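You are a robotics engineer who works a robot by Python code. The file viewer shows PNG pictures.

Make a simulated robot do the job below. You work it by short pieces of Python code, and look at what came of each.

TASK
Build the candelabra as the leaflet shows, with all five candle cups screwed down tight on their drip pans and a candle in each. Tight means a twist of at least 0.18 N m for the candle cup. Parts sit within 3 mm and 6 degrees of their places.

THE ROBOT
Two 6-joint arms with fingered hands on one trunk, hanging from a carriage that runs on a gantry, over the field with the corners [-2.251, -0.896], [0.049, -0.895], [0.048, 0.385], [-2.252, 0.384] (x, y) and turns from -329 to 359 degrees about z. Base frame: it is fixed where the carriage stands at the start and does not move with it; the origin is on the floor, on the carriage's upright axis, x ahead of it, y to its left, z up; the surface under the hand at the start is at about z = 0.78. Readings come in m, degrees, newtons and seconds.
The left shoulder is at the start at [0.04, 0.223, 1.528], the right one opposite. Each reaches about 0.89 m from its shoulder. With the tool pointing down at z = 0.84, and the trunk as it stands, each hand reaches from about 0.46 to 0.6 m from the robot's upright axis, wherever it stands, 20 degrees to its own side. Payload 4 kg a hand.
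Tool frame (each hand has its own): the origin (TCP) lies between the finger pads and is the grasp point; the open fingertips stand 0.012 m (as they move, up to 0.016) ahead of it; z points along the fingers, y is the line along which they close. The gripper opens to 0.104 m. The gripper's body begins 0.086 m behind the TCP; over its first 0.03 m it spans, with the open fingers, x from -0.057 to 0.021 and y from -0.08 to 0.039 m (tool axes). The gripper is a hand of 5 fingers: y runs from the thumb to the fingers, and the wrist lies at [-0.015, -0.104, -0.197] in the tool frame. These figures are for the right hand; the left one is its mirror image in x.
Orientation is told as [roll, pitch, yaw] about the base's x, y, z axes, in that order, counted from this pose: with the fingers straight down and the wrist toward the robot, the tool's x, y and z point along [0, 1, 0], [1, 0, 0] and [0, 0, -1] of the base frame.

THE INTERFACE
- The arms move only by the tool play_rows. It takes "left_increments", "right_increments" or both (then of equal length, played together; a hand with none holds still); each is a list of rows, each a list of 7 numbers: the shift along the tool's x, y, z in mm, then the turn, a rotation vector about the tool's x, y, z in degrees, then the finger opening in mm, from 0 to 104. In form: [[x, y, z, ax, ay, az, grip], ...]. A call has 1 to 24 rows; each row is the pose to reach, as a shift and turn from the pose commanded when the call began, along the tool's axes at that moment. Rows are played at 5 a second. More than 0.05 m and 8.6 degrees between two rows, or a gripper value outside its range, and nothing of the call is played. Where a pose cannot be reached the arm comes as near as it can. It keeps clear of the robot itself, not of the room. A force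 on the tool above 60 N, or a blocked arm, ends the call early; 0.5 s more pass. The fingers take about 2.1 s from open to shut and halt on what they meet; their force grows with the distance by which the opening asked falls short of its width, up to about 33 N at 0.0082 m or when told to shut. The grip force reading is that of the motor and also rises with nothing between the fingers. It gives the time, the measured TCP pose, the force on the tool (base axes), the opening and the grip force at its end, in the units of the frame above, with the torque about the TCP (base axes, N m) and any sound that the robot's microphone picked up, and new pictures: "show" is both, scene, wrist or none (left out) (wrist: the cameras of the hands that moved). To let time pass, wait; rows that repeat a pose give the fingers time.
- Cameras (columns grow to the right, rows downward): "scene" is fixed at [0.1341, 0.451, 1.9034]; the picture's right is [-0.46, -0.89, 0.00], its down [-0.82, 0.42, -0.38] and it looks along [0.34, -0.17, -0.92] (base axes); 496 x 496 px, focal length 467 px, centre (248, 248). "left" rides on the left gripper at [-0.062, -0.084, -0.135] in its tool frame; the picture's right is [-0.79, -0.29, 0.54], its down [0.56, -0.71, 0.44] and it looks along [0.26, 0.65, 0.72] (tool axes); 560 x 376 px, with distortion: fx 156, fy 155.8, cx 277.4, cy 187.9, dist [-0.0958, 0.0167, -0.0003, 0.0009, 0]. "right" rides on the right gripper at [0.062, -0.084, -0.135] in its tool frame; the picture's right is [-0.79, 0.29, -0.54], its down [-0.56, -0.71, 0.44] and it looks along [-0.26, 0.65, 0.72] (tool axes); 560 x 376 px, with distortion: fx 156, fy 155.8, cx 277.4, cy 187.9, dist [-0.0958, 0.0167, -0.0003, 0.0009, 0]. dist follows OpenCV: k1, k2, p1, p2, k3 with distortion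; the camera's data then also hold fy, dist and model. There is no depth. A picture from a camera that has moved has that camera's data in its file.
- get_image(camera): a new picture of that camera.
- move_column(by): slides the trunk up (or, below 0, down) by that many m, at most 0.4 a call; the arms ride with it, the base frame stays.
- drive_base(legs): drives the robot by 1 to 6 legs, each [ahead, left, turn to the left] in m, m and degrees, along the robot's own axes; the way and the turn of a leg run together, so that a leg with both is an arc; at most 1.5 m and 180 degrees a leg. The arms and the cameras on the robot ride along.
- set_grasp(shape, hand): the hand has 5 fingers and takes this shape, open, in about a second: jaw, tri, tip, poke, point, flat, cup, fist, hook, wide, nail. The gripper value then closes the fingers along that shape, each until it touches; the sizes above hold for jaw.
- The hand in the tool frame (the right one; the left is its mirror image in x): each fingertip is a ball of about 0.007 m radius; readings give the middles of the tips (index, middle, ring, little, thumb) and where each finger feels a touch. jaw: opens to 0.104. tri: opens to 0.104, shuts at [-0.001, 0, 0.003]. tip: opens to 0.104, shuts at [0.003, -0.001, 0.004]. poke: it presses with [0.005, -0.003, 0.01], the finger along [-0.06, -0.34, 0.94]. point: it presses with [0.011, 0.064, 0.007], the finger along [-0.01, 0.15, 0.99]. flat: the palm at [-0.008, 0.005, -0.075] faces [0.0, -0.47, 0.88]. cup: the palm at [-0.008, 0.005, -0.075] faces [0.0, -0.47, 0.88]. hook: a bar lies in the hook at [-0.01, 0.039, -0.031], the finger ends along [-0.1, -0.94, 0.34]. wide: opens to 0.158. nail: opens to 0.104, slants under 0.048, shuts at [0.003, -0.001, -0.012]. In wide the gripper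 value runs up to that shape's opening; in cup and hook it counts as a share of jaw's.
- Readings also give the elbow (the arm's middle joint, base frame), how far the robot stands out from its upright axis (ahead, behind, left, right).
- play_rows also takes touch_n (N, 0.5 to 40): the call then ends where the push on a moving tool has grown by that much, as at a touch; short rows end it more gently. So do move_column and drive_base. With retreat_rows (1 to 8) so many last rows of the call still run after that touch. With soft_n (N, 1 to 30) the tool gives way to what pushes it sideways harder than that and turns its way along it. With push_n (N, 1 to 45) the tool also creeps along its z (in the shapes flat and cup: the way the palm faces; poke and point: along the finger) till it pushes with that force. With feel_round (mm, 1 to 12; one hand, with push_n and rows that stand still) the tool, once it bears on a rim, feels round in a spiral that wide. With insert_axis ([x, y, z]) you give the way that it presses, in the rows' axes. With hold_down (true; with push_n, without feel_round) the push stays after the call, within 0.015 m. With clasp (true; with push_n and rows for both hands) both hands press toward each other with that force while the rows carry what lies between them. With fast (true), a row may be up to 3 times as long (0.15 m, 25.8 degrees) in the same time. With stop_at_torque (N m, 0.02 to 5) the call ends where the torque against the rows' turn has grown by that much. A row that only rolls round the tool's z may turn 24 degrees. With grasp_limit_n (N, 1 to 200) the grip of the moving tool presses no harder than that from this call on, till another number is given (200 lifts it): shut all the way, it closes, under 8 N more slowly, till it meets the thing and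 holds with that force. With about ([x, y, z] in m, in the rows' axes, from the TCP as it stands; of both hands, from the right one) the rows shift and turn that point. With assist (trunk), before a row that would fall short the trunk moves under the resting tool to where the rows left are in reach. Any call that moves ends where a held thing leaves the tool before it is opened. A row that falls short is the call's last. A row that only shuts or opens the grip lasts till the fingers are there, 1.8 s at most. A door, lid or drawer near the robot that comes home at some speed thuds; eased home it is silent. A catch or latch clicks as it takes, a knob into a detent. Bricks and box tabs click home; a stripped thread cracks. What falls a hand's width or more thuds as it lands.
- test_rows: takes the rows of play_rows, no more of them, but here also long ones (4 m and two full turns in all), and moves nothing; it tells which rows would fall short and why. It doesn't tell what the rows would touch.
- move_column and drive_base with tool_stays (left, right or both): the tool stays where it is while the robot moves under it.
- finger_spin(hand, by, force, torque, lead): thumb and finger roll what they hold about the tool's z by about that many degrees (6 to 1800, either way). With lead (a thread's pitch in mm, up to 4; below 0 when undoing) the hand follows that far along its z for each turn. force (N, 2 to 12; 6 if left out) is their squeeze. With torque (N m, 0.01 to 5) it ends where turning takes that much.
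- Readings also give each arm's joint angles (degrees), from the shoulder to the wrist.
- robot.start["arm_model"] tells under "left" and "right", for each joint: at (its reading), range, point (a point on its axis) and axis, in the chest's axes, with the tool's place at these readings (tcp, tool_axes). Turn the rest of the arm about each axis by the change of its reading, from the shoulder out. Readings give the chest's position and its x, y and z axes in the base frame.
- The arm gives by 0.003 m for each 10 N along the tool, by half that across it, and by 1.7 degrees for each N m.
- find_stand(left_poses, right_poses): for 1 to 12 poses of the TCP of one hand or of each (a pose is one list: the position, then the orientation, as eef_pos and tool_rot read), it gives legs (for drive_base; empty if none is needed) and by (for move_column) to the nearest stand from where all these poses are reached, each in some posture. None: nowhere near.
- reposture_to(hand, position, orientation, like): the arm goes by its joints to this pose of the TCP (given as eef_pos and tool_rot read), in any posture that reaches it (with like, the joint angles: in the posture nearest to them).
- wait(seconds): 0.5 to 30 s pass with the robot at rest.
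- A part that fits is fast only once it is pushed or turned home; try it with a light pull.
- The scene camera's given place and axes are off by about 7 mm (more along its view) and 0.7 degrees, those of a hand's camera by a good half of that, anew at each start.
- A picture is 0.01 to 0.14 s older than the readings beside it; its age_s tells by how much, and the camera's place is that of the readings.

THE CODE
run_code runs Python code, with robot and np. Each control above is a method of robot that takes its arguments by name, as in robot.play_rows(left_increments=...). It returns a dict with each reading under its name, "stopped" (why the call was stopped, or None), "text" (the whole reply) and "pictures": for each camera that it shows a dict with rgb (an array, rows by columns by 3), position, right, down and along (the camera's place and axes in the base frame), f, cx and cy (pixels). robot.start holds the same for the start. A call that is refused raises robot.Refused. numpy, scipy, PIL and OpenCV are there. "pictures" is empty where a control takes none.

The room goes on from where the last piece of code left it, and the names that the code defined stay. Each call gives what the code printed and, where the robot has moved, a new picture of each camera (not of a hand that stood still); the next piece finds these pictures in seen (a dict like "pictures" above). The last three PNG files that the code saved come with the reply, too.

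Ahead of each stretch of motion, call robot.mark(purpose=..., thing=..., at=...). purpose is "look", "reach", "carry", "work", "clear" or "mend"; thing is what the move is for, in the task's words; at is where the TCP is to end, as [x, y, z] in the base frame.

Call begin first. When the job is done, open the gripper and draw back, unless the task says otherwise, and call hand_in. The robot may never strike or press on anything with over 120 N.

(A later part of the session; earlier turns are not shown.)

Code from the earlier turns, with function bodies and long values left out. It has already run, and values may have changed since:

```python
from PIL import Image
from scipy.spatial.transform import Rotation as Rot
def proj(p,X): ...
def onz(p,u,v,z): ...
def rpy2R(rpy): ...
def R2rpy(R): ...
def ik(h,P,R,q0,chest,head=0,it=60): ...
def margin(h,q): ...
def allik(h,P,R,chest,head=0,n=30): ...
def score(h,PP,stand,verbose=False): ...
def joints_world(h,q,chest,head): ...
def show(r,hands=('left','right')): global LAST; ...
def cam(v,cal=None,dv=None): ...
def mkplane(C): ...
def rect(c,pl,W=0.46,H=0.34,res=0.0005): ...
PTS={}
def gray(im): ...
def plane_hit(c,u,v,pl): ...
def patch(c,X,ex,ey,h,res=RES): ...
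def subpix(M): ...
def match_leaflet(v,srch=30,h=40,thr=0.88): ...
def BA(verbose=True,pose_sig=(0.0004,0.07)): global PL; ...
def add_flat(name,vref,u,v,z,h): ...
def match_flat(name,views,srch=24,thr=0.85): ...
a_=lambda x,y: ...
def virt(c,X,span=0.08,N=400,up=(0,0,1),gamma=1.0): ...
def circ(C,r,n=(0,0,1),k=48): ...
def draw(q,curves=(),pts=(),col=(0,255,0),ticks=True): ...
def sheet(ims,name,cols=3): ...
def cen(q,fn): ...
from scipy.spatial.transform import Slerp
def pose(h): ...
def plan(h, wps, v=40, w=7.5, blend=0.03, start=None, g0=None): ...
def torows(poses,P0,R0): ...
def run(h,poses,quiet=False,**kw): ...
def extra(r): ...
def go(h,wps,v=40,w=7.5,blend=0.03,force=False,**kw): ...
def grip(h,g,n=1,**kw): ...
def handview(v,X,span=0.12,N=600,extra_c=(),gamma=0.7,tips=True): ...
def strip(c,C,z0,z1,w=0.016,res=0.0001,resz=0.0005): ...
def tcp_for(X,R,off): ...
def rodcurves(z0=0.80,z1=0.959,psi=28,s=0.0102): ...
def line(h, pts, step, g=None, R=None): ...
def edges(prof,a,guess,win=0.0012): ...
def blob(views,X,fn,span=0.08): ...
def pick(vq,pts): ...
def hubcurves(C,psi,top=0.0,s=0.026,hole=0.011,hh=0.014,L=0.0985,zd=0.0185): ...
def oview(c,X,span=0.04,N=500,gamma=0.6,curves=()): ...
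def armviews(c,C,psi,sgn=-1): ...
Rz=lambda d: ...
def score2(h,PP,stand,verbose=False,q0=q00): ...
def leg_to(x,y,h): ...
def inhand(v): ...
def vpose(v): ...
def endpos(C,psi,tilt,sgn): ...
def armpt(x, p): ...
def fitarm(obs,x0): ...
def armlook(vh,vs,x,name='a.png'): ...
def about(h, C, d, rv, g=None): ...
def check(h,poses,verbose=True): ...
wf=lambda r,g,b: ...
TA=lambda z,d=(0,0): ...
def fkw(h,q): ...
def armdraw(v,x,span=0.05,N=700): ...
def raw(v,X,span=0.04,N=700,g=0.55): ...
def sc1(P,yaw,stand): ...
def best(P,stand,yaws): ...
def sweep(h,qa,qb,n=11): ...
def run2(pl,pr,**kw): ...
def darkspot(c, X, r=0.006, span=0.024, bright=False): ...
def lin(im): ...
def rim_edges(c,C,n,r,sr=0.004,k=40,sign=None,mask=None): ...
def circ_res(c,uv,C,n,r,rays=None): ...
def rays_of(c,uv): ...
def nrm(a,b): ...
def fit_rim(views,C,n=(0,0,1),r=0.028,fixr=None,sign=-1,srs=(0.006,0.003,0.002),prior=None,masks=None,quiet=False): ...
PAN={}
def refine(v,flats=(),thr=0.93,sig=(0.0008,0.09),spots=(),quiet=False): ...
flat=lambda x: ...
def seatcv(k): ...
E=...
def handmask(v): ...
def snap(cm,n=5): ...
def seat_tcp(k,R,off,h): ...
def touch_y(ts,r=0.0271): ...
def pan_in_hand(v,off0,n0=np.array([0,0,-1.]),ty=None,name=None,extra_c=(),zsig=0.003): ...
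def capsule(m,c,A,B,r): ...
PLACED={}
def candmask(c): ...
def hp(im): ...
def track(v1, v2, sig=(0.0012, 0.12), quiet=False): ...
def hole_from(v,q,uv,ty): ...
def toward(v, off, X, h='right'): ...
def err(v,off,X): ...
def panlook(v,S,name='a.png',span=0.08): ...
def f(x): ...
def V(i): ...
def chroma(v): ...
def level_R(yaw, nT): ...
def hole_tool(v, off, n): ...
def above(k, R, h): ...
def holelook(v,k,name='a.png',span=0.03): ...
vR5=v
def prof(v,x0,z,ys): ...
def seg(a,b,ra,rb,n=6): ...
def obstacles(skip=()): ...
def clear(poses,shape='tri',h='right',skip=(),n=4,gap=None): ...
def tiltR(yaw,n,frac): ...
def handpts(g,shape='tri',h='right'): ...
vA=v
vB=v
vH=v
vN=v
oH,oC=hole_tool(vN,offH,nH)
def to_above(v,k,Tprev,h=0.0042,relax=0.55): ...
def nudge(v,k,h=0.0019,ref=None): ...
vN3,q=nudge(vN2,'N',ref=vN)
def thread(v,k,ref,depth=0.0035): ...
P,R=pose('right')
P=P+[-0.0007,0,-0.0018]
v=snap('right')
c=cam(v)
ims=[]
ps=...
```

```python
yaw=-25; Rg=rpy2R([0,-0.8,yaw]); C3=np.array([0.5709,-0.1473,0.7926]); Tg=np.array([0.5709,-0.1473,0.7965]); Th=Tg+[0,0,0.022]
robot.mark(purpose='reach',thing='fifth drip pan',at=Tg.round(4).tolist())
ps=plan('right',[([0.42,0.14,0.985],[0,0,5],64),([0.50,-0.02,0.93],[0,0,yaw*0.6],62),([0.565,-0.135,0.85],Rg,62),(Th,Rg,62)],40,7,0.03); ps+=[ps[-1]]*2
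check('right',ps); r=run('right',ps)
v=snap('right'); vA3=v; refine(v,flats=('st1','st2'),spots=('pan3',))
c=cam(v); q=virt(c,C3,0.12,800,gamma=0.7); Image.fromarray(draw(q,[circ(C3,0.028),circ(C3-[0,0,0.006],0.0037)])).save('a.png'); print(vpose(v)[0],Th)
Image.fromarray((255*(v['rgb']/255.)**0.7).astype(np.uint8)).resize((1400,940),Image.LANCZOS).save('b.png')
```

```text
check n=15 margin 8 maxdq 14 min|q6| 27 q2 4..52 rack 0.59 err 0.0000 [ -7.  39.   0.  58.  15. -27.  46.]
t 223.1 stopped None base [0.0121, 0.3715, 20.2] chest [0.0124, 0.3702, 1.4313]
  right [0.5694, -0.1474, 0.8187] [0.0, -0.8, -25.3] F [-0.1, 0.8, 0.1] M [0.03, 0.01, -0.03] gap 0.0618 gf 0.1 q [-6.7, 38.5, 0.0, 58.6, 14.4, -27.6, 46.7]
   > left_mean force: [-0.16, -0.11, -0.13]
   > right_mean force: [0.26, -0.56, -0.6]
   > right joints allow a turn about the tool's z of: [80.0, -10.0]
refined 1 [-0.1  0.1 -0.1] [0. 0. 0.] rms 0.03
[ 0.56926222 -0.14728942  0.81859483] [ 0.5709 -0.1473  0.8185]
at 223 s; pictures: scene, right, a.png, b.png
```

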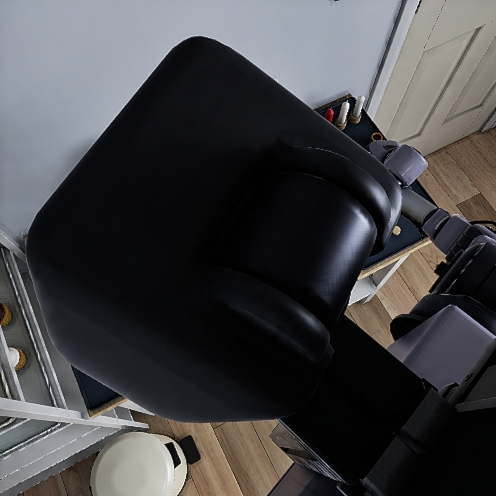

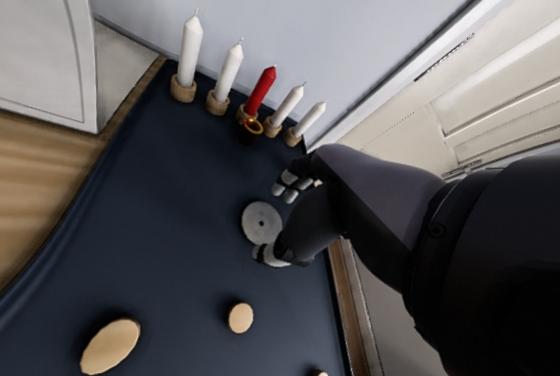

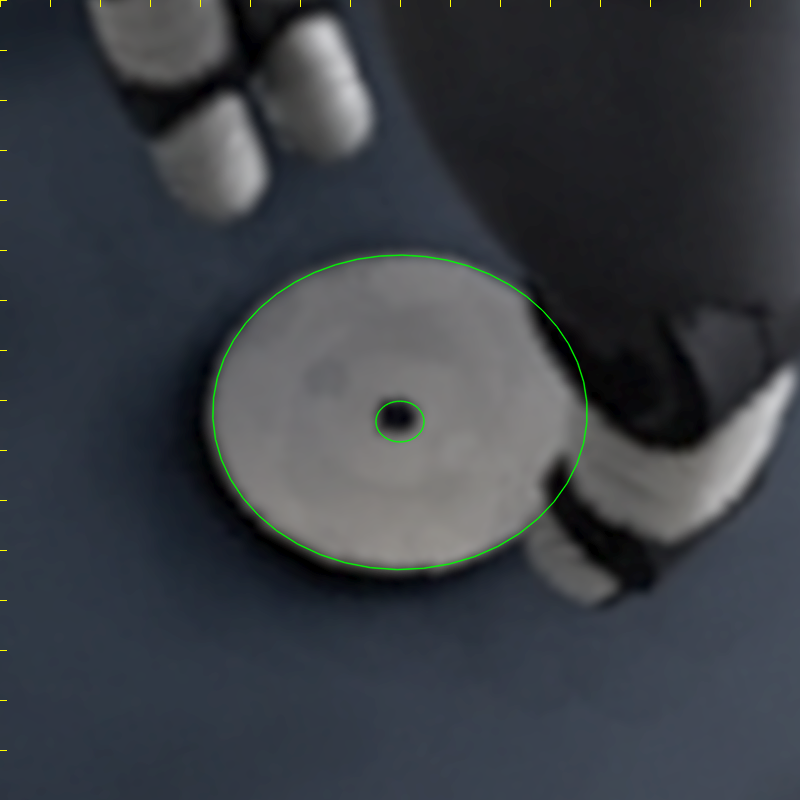

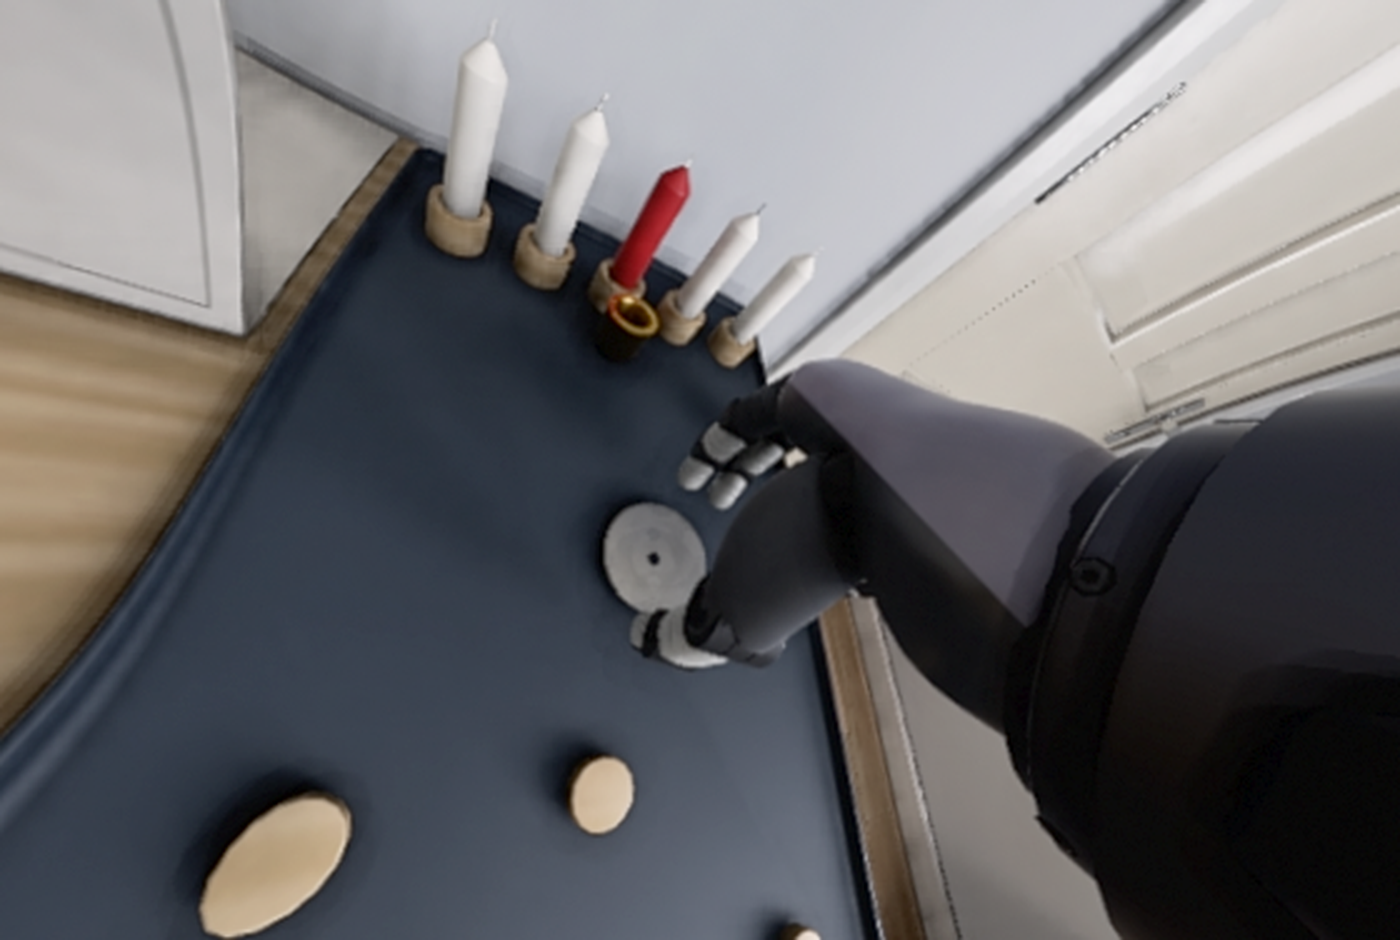

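```python
Pv,Rv=vpose(vA3); P,R=pose('right')
Tg2=np.array([0.5712,-0.1471,0.7958])
T=P+(Tg2-Th)+0.6*(Th-Pv)
ps=plan('right',[(T+[0,0,0.003],Rg,61)],7,5,0.004)+[(T+[0,0,z],Rg,61) for z in (0.0015,0.0005,0,0,0)]
r=run('right',ps,touch_n=3.5)
v=snap('right'); vB3=v; refine(v,flats=('st1','st2'),spots=('pan3',))
Pv,Rv=vpose(v); print('err',np.round((Pv-Tg2)*1e3,1))
tips=[Pv+Rv@np.array(v['tips'][i]) for i in (0,1,4)]; print(np.round(tips,4))
c=cam(v); q=virt(c,C3,0.12,800,gamma=0.7); Image.fromarray(draw(q,[circ(C3,0.028),circ(C3-[0,0,0.006],0.0037)])).save('a.png')
```

```text
t 225.3 stopped None base [0.0122, 0.3715, 20.2] chest [0.0125, 0.3703, 1.4313]
  right [0.5703, -0.1486, 0.7964] [-0.1, -0.8, -24.7] F [0.3, 0.3, -0.3] M [0.01, 0.01, 0.02] gap 0.0618 gf 0.1 q [-1.9, 36.0, 0.0, 50.2, 15.4, -23.2, 41.2]
   > left_mean force: [-0.34, 0.05, -0.05]
   > right_mean force: [0.12, -0.27, 0.17]
   > right joints allow a turn about the tool's z of: [70.0, 0.0]
refined 1 [ 0.3  0.5 -0.2] [ 0. -0.  0.] rms 0.10
err [-0.6 -1.   0.4]
[[ 0.6088 -0.1557  0.7925]
 [ 0.6012 -0.1734  0.7927]
 [ 0.5345 -0.1318  0.7927]]
at 225 s; pictures: scene, right, a.png
```

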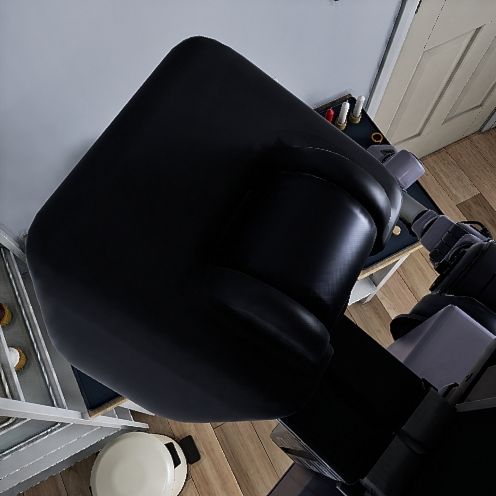

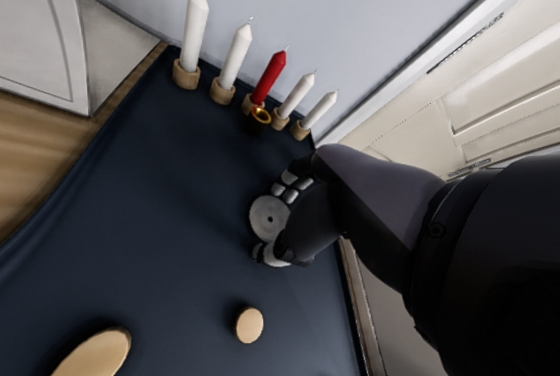

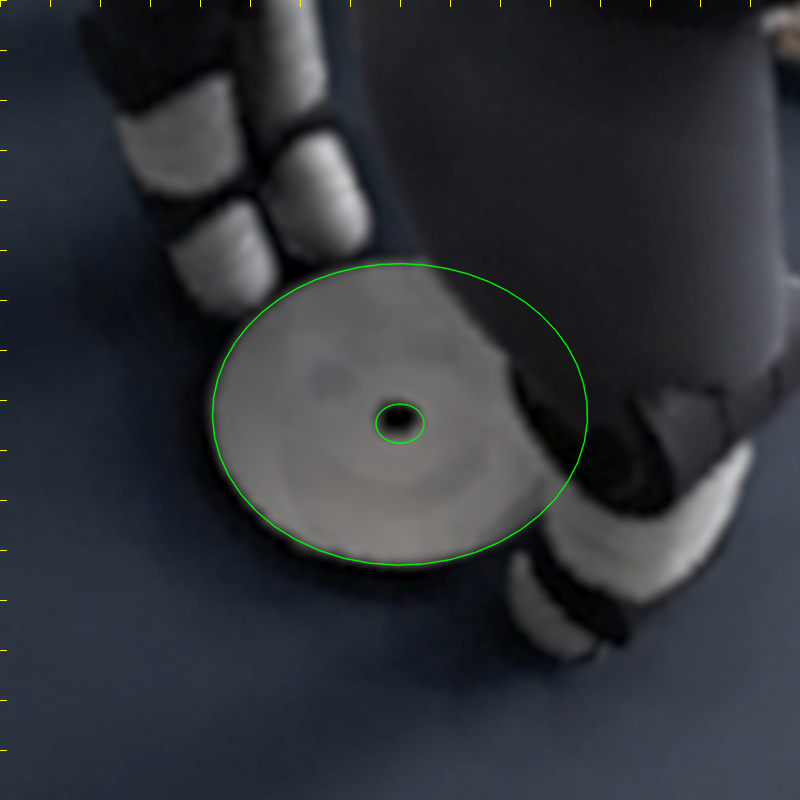

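```python
P,R=pose('right'); T=P+[0.0003,0.0007,-0.0011]
r=run('right',[(T,R,60),(T,R,59),(T,R,58)]+[(T,R,0)]*4,grasp_limit_n=5)
print(r['right_fingertips'])
v=snap('right'); c=cam(v); q=virt(c,C3,0.12,800,gamma=0.7); Image.fromarray(q['rgb']).save('a.png')
```

```text
t 228.0 stopped None base [0.0122, 0.3715, 20.2] chest [0.0125, 0.3702, 1.4313]
  right [0.5694, -0.1456, 0.7957] [-0.1, -0.6, -24.8] F [-1.6, 1.3, 5.2] M [0.14, 0.17, 0.03] gap 0.0472 gf 5.2 q [-1.8, 35.9, 0.0, 50.4, 15.8, -23.7, 40.7]
   > left_mean force: [0.06, -0.07, 0.19]
   > right_mean force: [-1.38, 0.3, 3.53]
   > right_touch: [[0.0046, 0.0212, 0.0038], [-0.0093, 0.0208, 0.0043], -, -, [0.0009, -0.0364, 0.0081]]
   > right joints allow a turn about the tool's z of: [70.0, 0.0]
[[0.0085, 0.0269, 0.0042], [-0.0104, 0.0269, 0.0042], [-0.0265, -0.0073, -0.0626], [-0.0431, -0.0096, -0.0671], [-0.0012, -0.0368, 0.0029]]
at 228 s; pictures: scene, right, a.png
```

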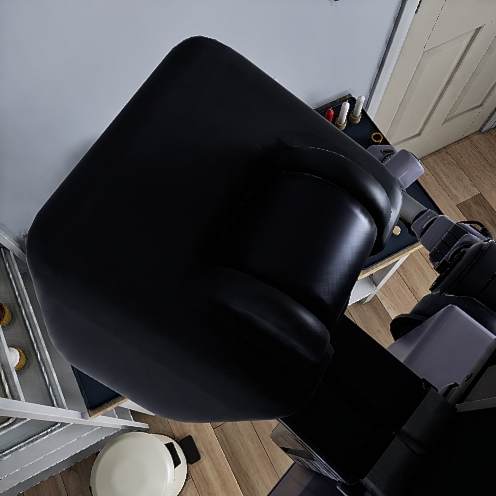

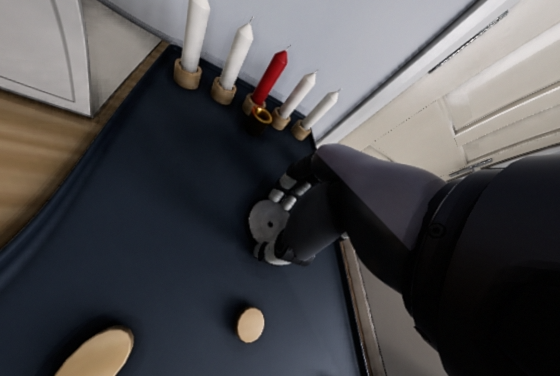

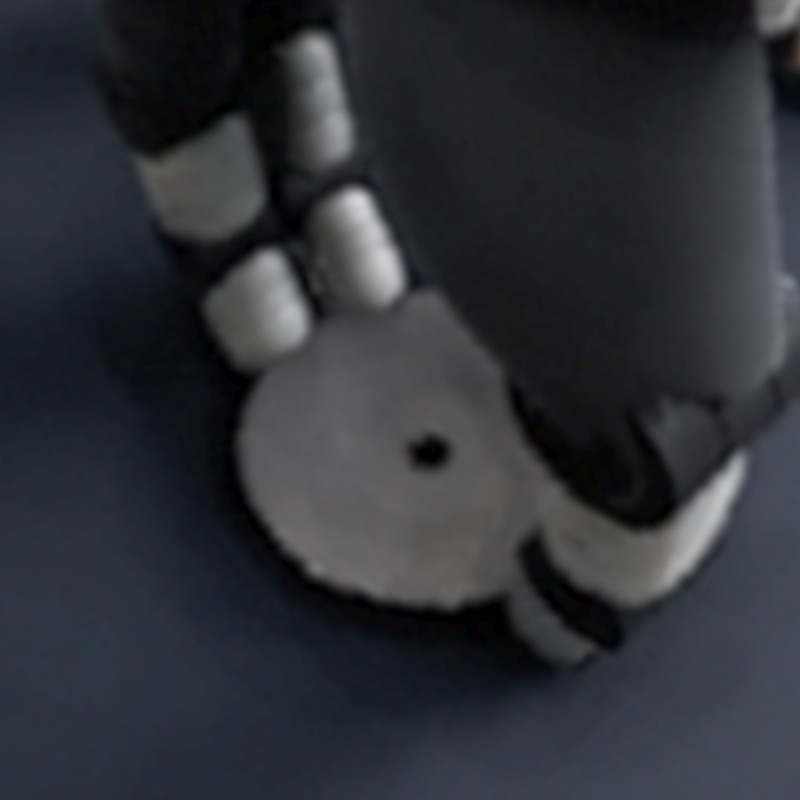

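```python
robot.mark(purpose='carry',thing='fifth drip pan',at=[0.488,0.256,0.975])
P,R=pose('right')
r=run('right',[(P+[0,0,z],R,0) for z in (0.0005,0.001,0.0013,0.0016,0.0022,0.0035,0.006,0.010,0.015,0.019)])
print(r['right_fingertips'],r.get('right_touch'))
v=snap('right'); vH3=v
ty=touch_y([v['touch']]) if v['touch'] else 0
offH,nH=pan_in_hand(v,np.array([0.0,ty,0.0035]),name='a.png'); print(nH)
```

```text
t 230.5 stopped None base [0.0122, 0.3715, 20.2] chest [0.0124, 0.3704, 1.4313]
  right [0.5711, -0.1469, 0.812] [-0.1, -0.9, -24.7] F [-0.2, -0.1, 0.6] M [0.02, -0.02, -0.02] gap 0.0385 gf 3.5 q [-5.0, 37.7, 0.0, 56.0, 15.0, -26.3, 44.3]
   > right_touch: [[0.005, 0.0189, 0.0047], [-0.01, 0.0183, 0.0046], -, -, [-0.006, -0.0336, 0.0109]]
   > right joints allow a turn about the tool's z of: [80.0, -10.0]
[[0.0078, 0.0246, 0.004], [-0.0101, 0.0244, 0.0044], [-0.027, -0.004, -0.063], [-0.0435, -0.0083, -0.0681], [-0.0014, -0.0312, 0.0037]] [[0.005, 0.0189, 0.0047], [-0.01, 0.0183, 0.0046], None, None, [-0.006, -0.0336, 0.0109]]
pan [ 0.564  -0.1464  0.8026] in tool [-2.5 -6.9  9.3] touch y -6.9 normal [-0.129  0.107  0.986] hole contrast 34 23
[ 0.04145956 -0.14580273 -0.98844457]
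at 230 s; pictures: scene, right, a.png
```

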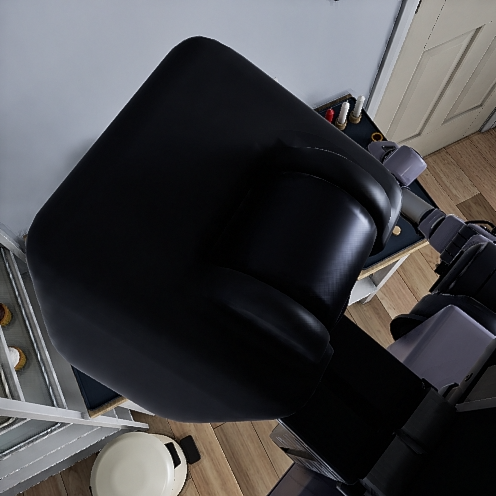

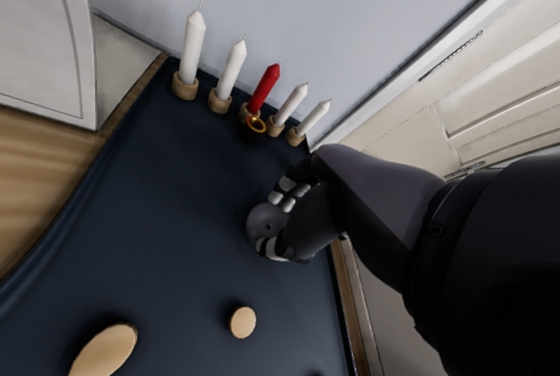

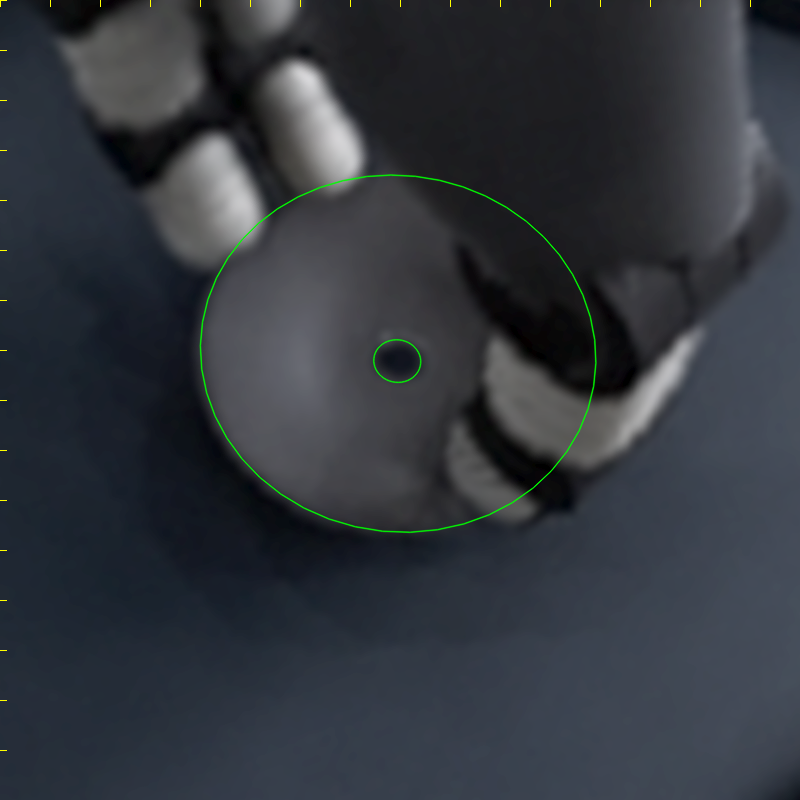

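```python
r=robot.wait(seconds=0.5); show(r,('right',)); print(r['right_fingertips'],r.get('right_touch'))
v=snap('right'); vH3=v; refine(v,flats=('st1','st2')); c=cam(v); m=handmask(v)
for z0 in (0.7926,0.803):
    Hx,con=darkspot(c,onz(c,*proj(c,np.array([0.5645,-0.147,0.797]))[0],z0-0.006)); print(Hx,con)
    Cc,nc,rc=fit_rim([v],Hx+[0,0,0.006],fixr=0.0279,masks=[m],srs=(0.003,0.002))
q=virt(c,Cc,0.12,800,gamma=0.55); Image.fromarray(draw(q,[circ(Cc,0.028,nc)])).save('a.png')
```

```text
t 231.0 stopped None base [0.0122, 0.3715, 20.2] chest [0.0125, 0.3703, 1.4313]
  right [0.5714, -0.1471, 0.8122] [-0.1, -0.9, -24.7] F [0.0, -0.1, 0.0] M [0.0, 0.04, -0.02] gap 0.0385 gf 3.2 q [-5.0, 37.7, 0.0, 56.0, 15.2, -26.4, 44.3]
[[0.0078, 0.0246, 0.004], [-0.0101, 0.0244, 0.0044], [-0.0269, -0.0052, -0.0616], [-0.0435, -0.0083, -0.0681], [-0.0014, -0.0312, 0.0037]] [[0.0045, 0.0198, 0.0048], [-0.0107, 0.0193, 0.0053], None, None, [-0.0062, -0.0344, 0.0108]]
[ 0.56824313 -0.15342754  0.7866    ] 32.2386323472753
C [ 0.5826 -0.1662  0.765 ] tilt 23.3 to az 94 r 0.0279 [22] med 0.4
[ 0.56502248 -0.14715717  0.797     ] 32.53280292807811
C [ 0.571  -0.1552  0.7858] tilt 18.4 to az 134 r 0.0279 [16] med 0.4
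at 231 s; pictures: scene, a.png
```

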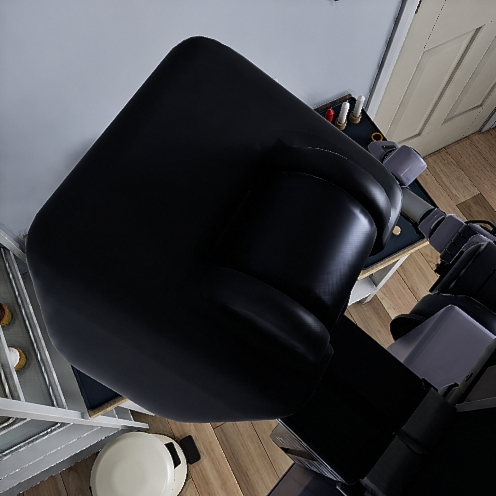

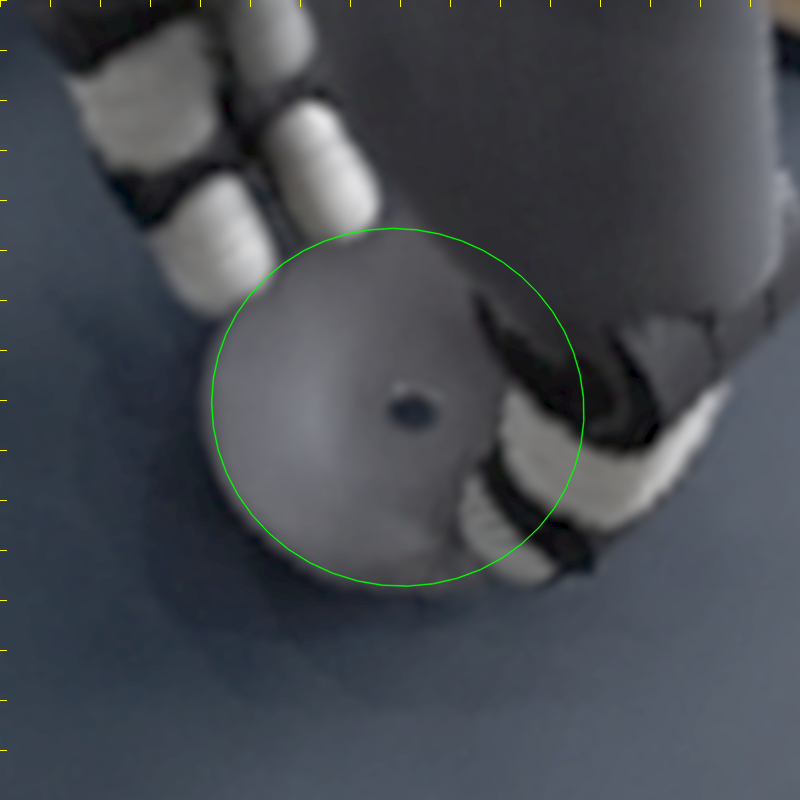

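```python
def wood(im): 
    im=im.astype(float); return (im[...,0]-im[...,2]>25)&(im[...,0]>70)
Cs,ns,rs=fit_rim([vA3,vB3,vH3,vA,vB],[0.478,-0.121,0.793],r=0.012,srs=(0.004,0.002),prior=lambda x:[x[3]/0.003,x[4]/0.003])
print(PTS.get('st1'),PTS.get('st2'))
ims=[]
for x in (vH3,vA,vR5):
    q=virt(cam(x),Cs,0.06,400,gamma=0.7); ims.append(draw(q,[circ(Cs,rs)]))
sheet(ims,'a.png',3)
```

```text
C [ 0.4785 -0.1196  0.7934] tilt 0.1 to az -102 r 0.0113 [40, 40, 40, 40, 40] med 0.73
[ 0.47747122 -0.03236128  0.79116539] [ 0.39702641 -0.03112251  0.79162994]
at 231 s; pictures: a.png
```

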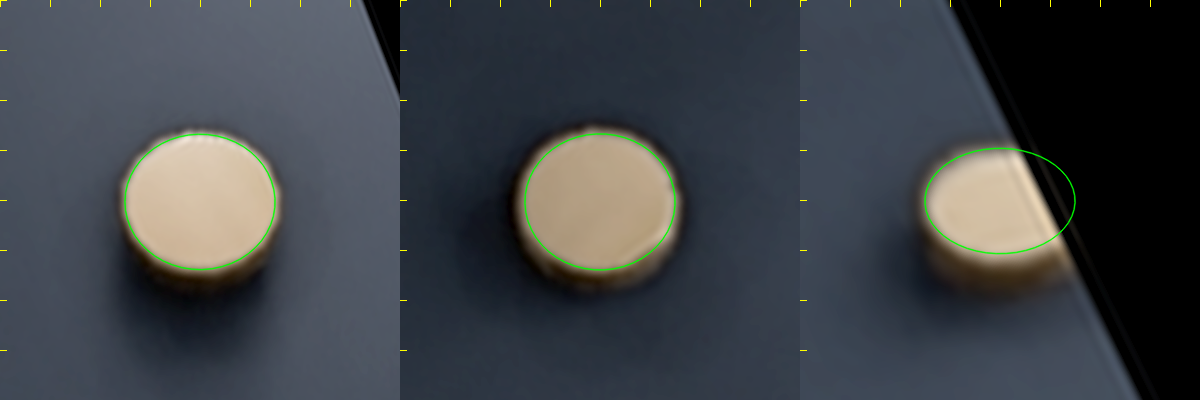

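```python
robot.mark(purpose='mend',thing='fifth drip pan',at=[0.485,-0.12,0.81])
offH=np.array([-0.0035,-0.007,0.0088]); nH=np.array([0.04,-0.125,-0.99]); nH/=np.linalg.norm(nH)
R=level_R(-20,nH); ST=np.array([0.4785,-0.120,0.794]); T=ST+[0,0,0.0075]-R@offH; print(T,R2rpy(R))
P,R0=pose('right')
ps=plan('right',[(P+[-0.01,0.003,0.005],None,0),(T+[0,0,0.007],R,0),(T+[0,0,0.003],R,0)],14,3,0.006); ps+=[ps[-1]]*2
check('right',ps); r=run('right',ps)
v=snap('right'); vS=v; refine(v,flats=('st1','st2')); Pv,Rv=vpose(v); print(Pv,T)
o2,n2=pan_in_hand(v,offH,nH,name='a.png',extra_c=[circ(ST,0.012)],zsig=0.001)
```

```text
[ 0.48715101 -0.11978343  0.80948769] [  2.3137225    7.19043016 -19.85460723]
check n=11 margin 42 maxdq 4 min|q6| 26 q2 38..44 rack 0.80 err 0.0000 [-24.  43.   0.  75.  25. -30.  47.]
t 233.2 stopped None base [0.0122, 0.3715, 20.2] chest [0.0124, 0.3703, 1.4313]
  right [0.4859, -0.1195, 0.8111] [2.5, 7.1, -20.1] F [-0.2, 0.4, 0.1] M [0.01, -0.01, 0.0] gap 0.039 gf 3.3 q [-23.3, 42.5, 0.0, 75.2, 24.8, -30.6, 46.4]
   > left_mean force: [-0.4, 0.13, -0.13]
   > right_mean force: [0.1, -0.11, -0.04]
   > right_touch: [[0.0043, 0.0195, 0.0057], [-0.0093, 0.0191, 0.0047], -, -, [-0.0048, -0.0342, 0.0115]]
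   > right joints allow a turn about the tool's z of: [110.0, -10.0]
refined 2 [0.4 0.4 0.2] [ 0.01 -0.   -0.01] rms 0.33
[ 0.48628943 -0.11905695  0.81127346] [ 0.48715101 -0.11978343  0.80948769]
pan [ 0.4784 -0.1178  0.8033] in tool [-1.9 -6.8  8.8] touch y -7.0 normal [-0.012 -0.013  1.   ] hole contrast 33 21
at 233 s; pictures: scene, right, a.png
```

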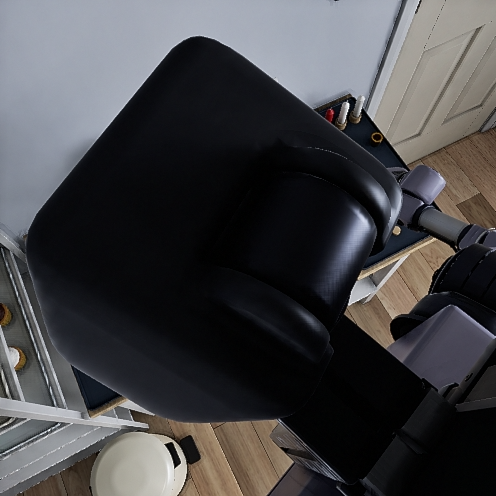

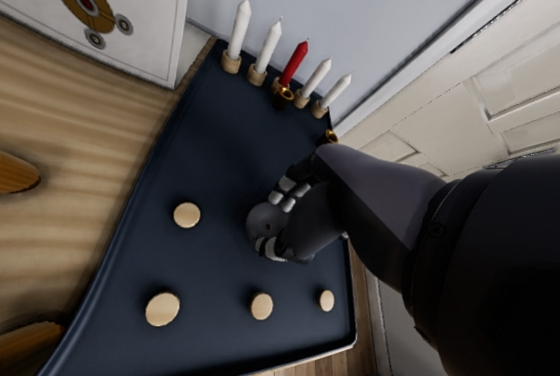

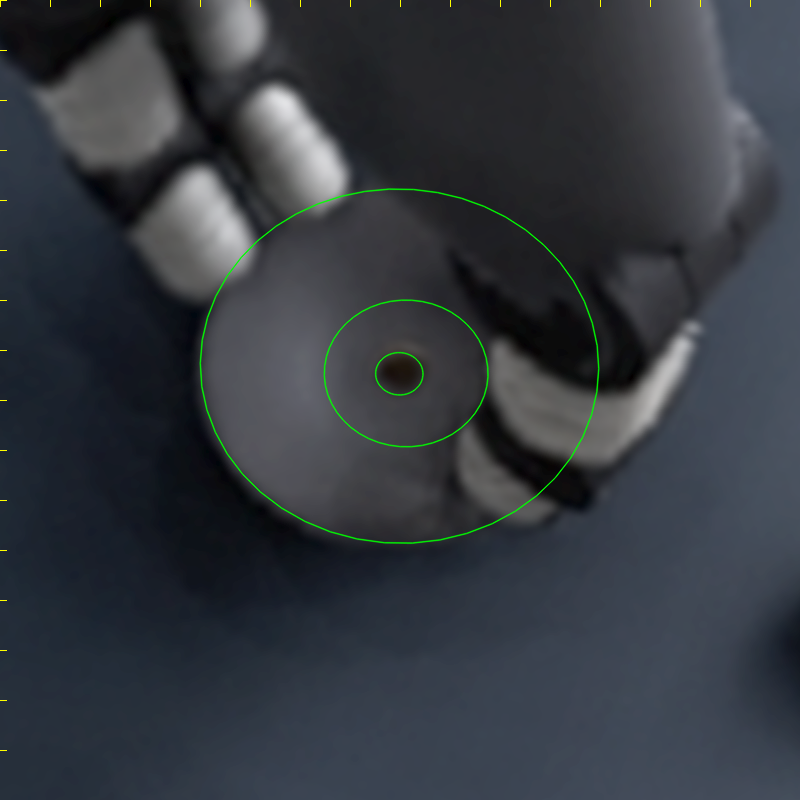

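```python
P,R=pose('right'); P1=P+[0,-0.0012,-0.0016]
Rg=rpy2R([0,-0.8,-20]); Tg=ST+[0,0.0005,0.0077]-Rg@np.array([-0.0005,0,0.0005])
Rm=Slerp([0,1],Rot.from_matrix([R,Rg]))(0.5).as_matrix()
ps=[(P1,R,0),(P1,R,0),(P1,R,44),(P1,R,50),(P1-R[:,1]*0.002,R,58),(P1-R[:,1]*0.004,R,66),(np.r_[Tg[:2]*0.8+P1[:2]*0.2,P1[2]],Rm,66),(np.r_[Tg[:2],0.809],Rg,66),(np.r_[Tg[:2],0.808],Rg,66),(np.r_[Tg[:2],0.808],Rg,66)]
r=run('right',ps,grasp_limit_n=30)
v=snap('right'); vS2=v; refine(v,flats=('st1','st2')); Pv,Rv=vpose(v); print(Pv,Tg)
c=cam(v); Cc,nc,rc=fit_rim([v],ST+[0,0,0.0077],fixr=0.0279,masks=[handmask(v)],srs=(0.004,0.002),prior=lambda x:[(x[2]-0.8017)/0.0004])
q=virt(c,Cc,0.12,800,gamma=0.6); Image.fromarray(draw(q,[circ(Cc,0.028,nc),circ(Cc-0.006*nc,0.0037,nc)])).save('a.png')
```

```text
t 235.9 stopped None base [0.0122, 0.3715, 20.2] chest [0.0125, 0.3703, 1.4313]
  right [0.4807, -0.1199, 0.8104] [-0.4, -0.7, -19.8] F [-0.8, 0.0, -0.4] M [-0.02, 0.06, -0.02] gap 0.0655 gf 0.0 q [-26.6, 39.2, 0.0, 74.2, 1.4, -23.6, 63.8]
   > right joints allow a turn about the tool's z of: [140.0, -10.0]
refined 2 [-0.1  0.   0.2] [ 0.    0.   -0.01] rms 0.38
[ 0.48061457 -0.11985021  0.81055879] [ 0.47866445 -0.11902777  0.80219995]
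C [ 0.4752 -0.1186  0.8017] tilt 1.4 to az -52 r 0.0279 [27] med 0.32
at 236 s; pictures: scene, right, a.png
```

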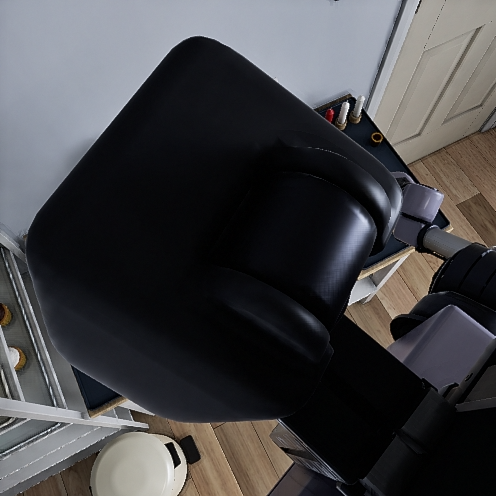

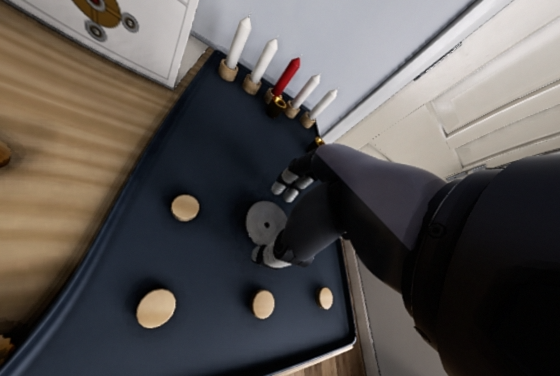

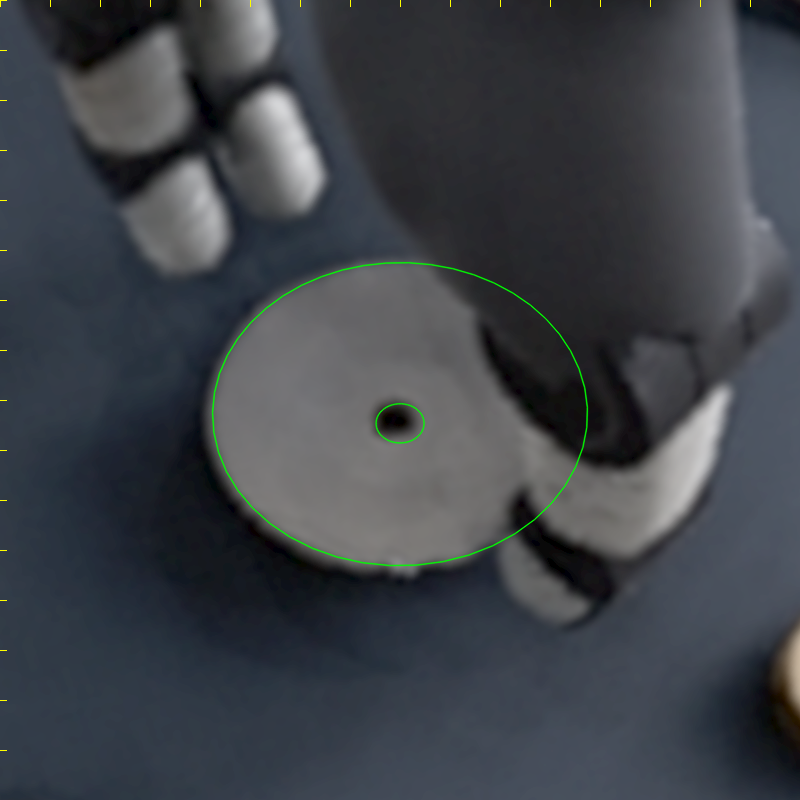

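```python
Pv,Rv=vpose(vS2); P,R=pose('right'); Cc=np.array([0.4755,-0.1184,0.8017])
Tg=Cc-Rv@np.array([-0.0005,-0.0003,0.0008]); T=P+(Tg-Pv)*[0.9,0.9,0.93]
ps=[(P+(T-P)*[0.7,0.7,0.2],R,65),(P+(T-P)*[1,1,0.6],R,63),(T,R,61),(T,R,59),(T,R,57)]+[(T,R,0)]*4
r=run('right',ps,grasp_limit_n=5); print(r['right_fingertips'])
v=snap('right'); c=cam(v); q=virt(c,Cc,0.12,800,gamma=0.6); Image.fromarray(q['rgb']).save('a.png')
```

```text
t 238.7 stopped None base [0.0122, 0.3715, 20.2] chest [0.0125, 0.3703, 1.4313]
  right [0.4747, -0.1187, 0.8022] [-0.3, -0.7, -19.9] F [0.4, 0.1, 0.7] M [-0.03, -0.04, 0.01] gap 0.0475 gf 4.4 q [-26.3, 38.1, 0.0, 73.0, 0.1, -22.5, 64.1]
   > left_mean force: [-0.01, -0.13, 0.06]
   > right_mean force: [0.15, 0.24, 0.08]
   > right_touch: [[0.0065, 0.026, 0.0034], [-0.0094, 0.0264, 0.0035], -, -, [-0.0012, -0.0265, 0.0024]]
   > right joints allow a turn about the tool's z of: [140.0, -10.0]
[[0.0077, 0.0306, 0.0044], [-0.0092, 0.0309, 0.0039], [-0.0261, -0.0072, -0.0615], [-0.0413, -0.0102, -0.0664], [0.0, -0.0315, 0.0032]]
at 239 s; pictures: scene, right, a.png
```

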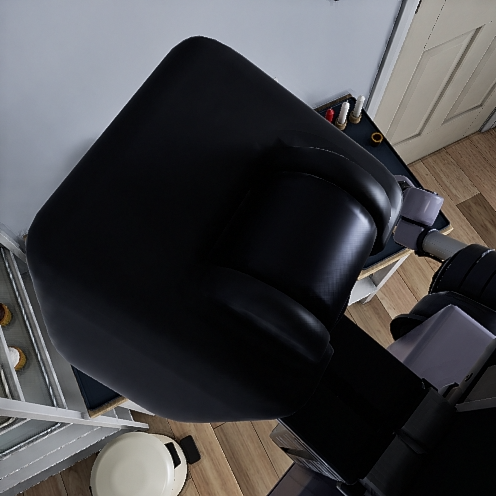

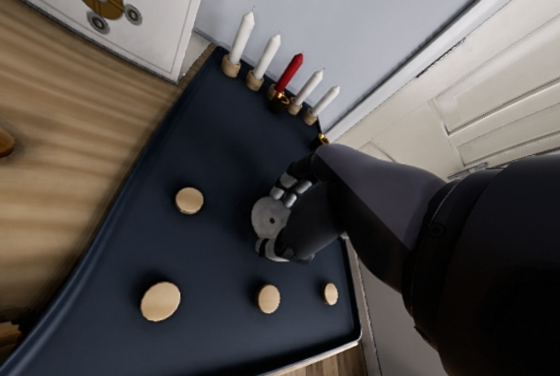

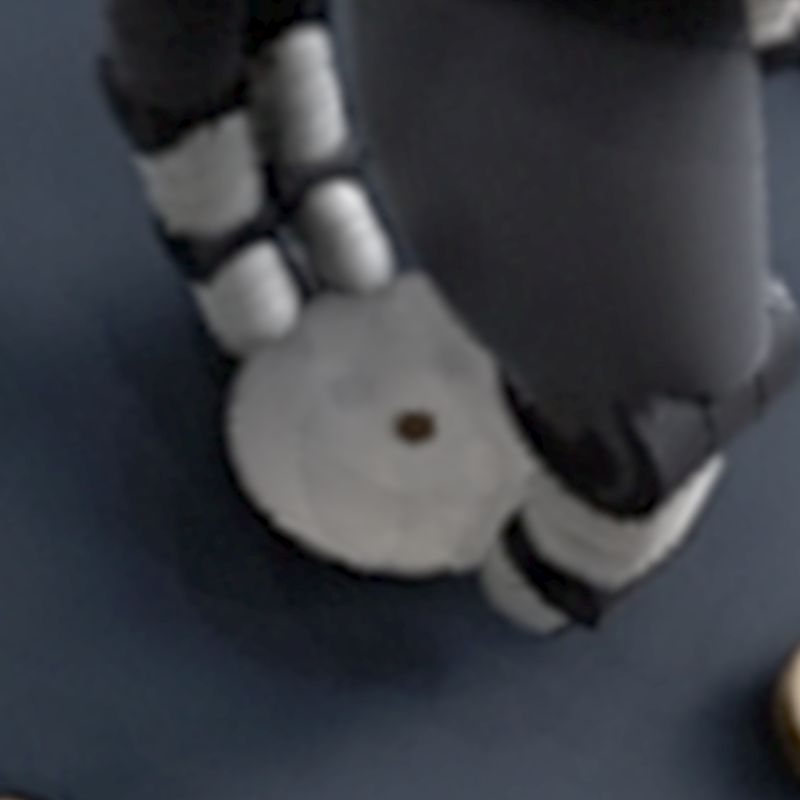

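```python
robot.mark(purpose='carry',thing='fifth drip pan',at=[0.488,0.256,0.975])
P,R=pose('right')
r=run('right',[(P+[0,0,z],R,0) for z in (0.001,0.003,0.007,0.012,0.018,0.022)])
v=snap('right'); vH=v
offH,nH=pan_in_hand(v,np.array([0.0,0,0.002]),name='a.png'); print(nH)
HELD=[np.r_[p,0.004] for p in circ(np.array([0,0,0.005]),0.025,k=16)]+[np.r_[0,0,0.004,0.008]]
for yaw in (15,25,35):
    R=level_R(yaw,nH); T=seat_tcp('C',R,offH,0.045)
    ps=plan('right',[([0.48,-0.10,0.86],None,0),([0.495,0.08,0.97],level_R(0,nH),0),([0.492,0.19,1.01],level_R(yaw-7,nH),0),(T,R,0)],34,6.5,0.03); ps+=[ps[-1]]*2
    print(yaw,end=' '); check('right',ps); clear(ps,gap=49,skip=('trayrim',))
```

```text
t 240.3 stopped None base [0.0122, 0.3715, 20.2] chest [0.0124, 0.3702, 1.4313]
  right [0.4748, -0.1175, 0.826] [-0.4, -0.7, -19.8] F [-0.3, 0.0, 0.6] M [-0.02, 0.0, 0.02] gap 0.0473 gf 4.6 q [-30.4, 41.6, 0.0, 78.9, 0.2, -25.4, 68.4]
   > right_touch: [[0.0057, 0.0258, 0.0047], [-0.0091, 0.0257, 0.0038], -, -, [-0.0001, -0.0271, 0.0033]]
   > right joints allow a turn about the tool's z of: [150.0, -20.0]
pan [ 0.4743 -0.119   0.8226] in tool [-1.6 -0.   3.4] touch y -0.1 normal [0.016 0.079 0.997] hole contrast 79 24
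[ 7.31886735e-02  6.69919397e-04 -9.97317888e-01]
15 check n=17 margin 15 maxdq 9 min|q6| 27 q2 2..51 rack 0.55 err 0.0000 [-10.   2.   0. 128.   1. -81.   8.]
clear: ['stem 23 @14 [0, 0, 4]', 'panN 65 @13 [0, -32, 3]', 'panF 67 @14 [9, 32, 4]', 'panR 75 @7 [23, 10, 5]']
25 check n=17 margin 15 maxdq 10 min|q6| 27 q2 8..51 rack 0.56 err 0.0000 [-10.   8.   0. 128.  12. -81.   2.]
clear: ['stem 23 @14 [0, 0, 4]', 'panN 65 @13 [0, -32, 3]', 'panF 66 @14 [-10, 32, 4]', 'panR 75 @7 [23, 10, 5]']
35 check n=18 margin 15 maxdq 9 min|q6| 27 q2 14..51 rack 0.57 err 0.0000 [-10.  14.   0. 128.  22. -80.  -3.]
clear: ['stem 23 @15 [0, 0, 4]', 'panF 66 @15 [-10, 32, 4]', 'panN 66 @14 [0, -32, 3]', 'panR 75 @8 [23, 10, 5]']
at 240 s; pictures: scene, right, a.png
```

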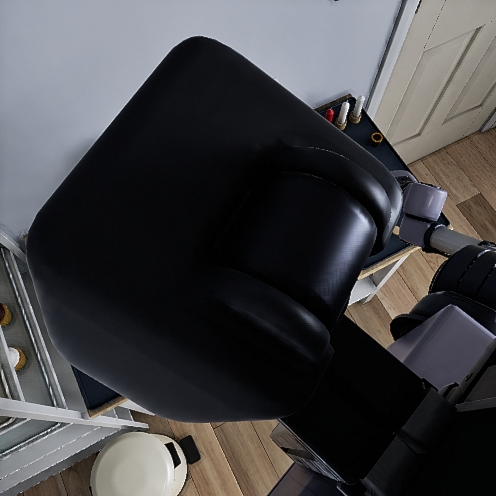

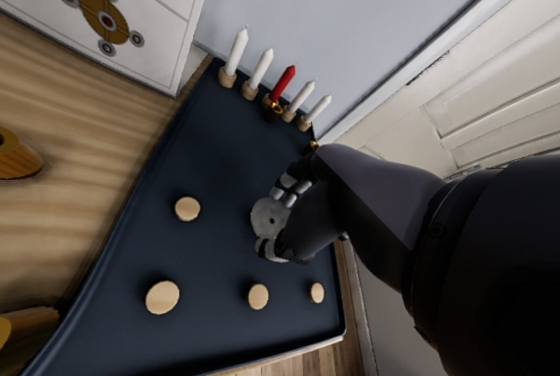

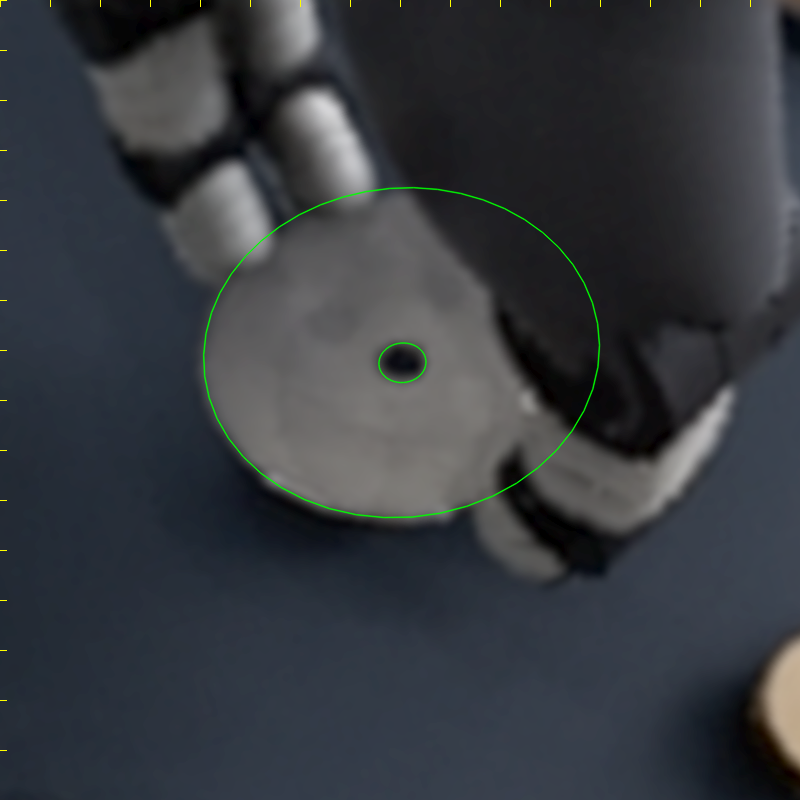

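```python
nH=np.array([0.04,0,-1.]); nH/=np.linalg.norm(nH); offH=np.array([-0.0012,0.0,0.003])
yaw=18; R=level_R(yaw,nH); T=seat_tcp('C',R,offH,0.04)
ps=plan('right',[([0.48,-0.10,0.86],None,0),([0.495,0.08,0.97],level_R(0,nH),0),([0.492,0.19,1.01],level_R(yaw-7,nH),0),(T,R,0)],34,6.5,0.03); ps+=[ps[-1]]*2
check('right',ps); r=run('right',ps)
v=snap('right'); vC=v; refine(v); c=cam(v); print(vpose(v)[0],T)
print(hole_tool(vH,offH,nH)[0]*1e3)
oH,oC=hole_tool(v,offH,nH); print(oH*1e3); uT=(oH-oC)/np.linalg.norm(oH-oC)
Pv,Rv=vpose(v); q=virt(c,Pv,0.12,800,gamma=0.7); Image.fromarray(draw(q,[circ(Pv+Rv@offH,0.028,Rv@nH),circ(Pv+Rv@oH,0.0037)]+seatcv('C'))).save('a.png')
ims=[]
for k in 'NLFR':
    q=virt(c,E[k]+[0,0,0.008],0.075,330,gamma=0.7); ims.append(draw(q,[circ(E[k]+[0,0,0.0075],0.028),circ(E[k]+[0,0,0.0105],0.003)]))
sheet(ims,'b.png',4)
```

```text
check n=17 margin 15 maxdq 9 min|q6| 27 q2 1..50 rack 0.55 err 0.0000 [-10.   1.   0. 127.   1. -80.   4.]
t 243.8 stopped None base [0.0122, 0.3715, 20.2] chest [0.0125, 0.3702, 1.4313]
  right [0.4888, 0.2575, 1.0068] [2.4, -0.2, 17.9] F [0.1, 0.3, 0.0] M [0.0, 0.01, 0.01] gap 0.0474 gf 4.7 q [-9.0, 0.3, 0.0, 126.5, 1.0, -80.3, 3.0]
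   > left_mean force: [-0.06, -0.07, 0.09]
   > right_mean force: [-0.24, 0.17, -0.62]
   > right_touch: [[0.0048, 0.0266, 0.0043], [-0.0091, 0.0268, 0.0042], -, -, [-0.0002, -0.0269, 0.0024]]
   > right joints allow a turn about the tool's z of: [20.0, -100.0]
refined 16 [ 1.1 -0.4 -1. ] [-0.05  0.02 -0.03] rms 0.08
[0.48987491 0.2571445  1.00583803] [0.48766653 0.25662632 1.00354556]
[-2.04111483  0.07267162  9.49975261]
[-4.40352683  2.04517981  9.37938055]
at 244 s; pictures: scene, right, a.png, b.png
```

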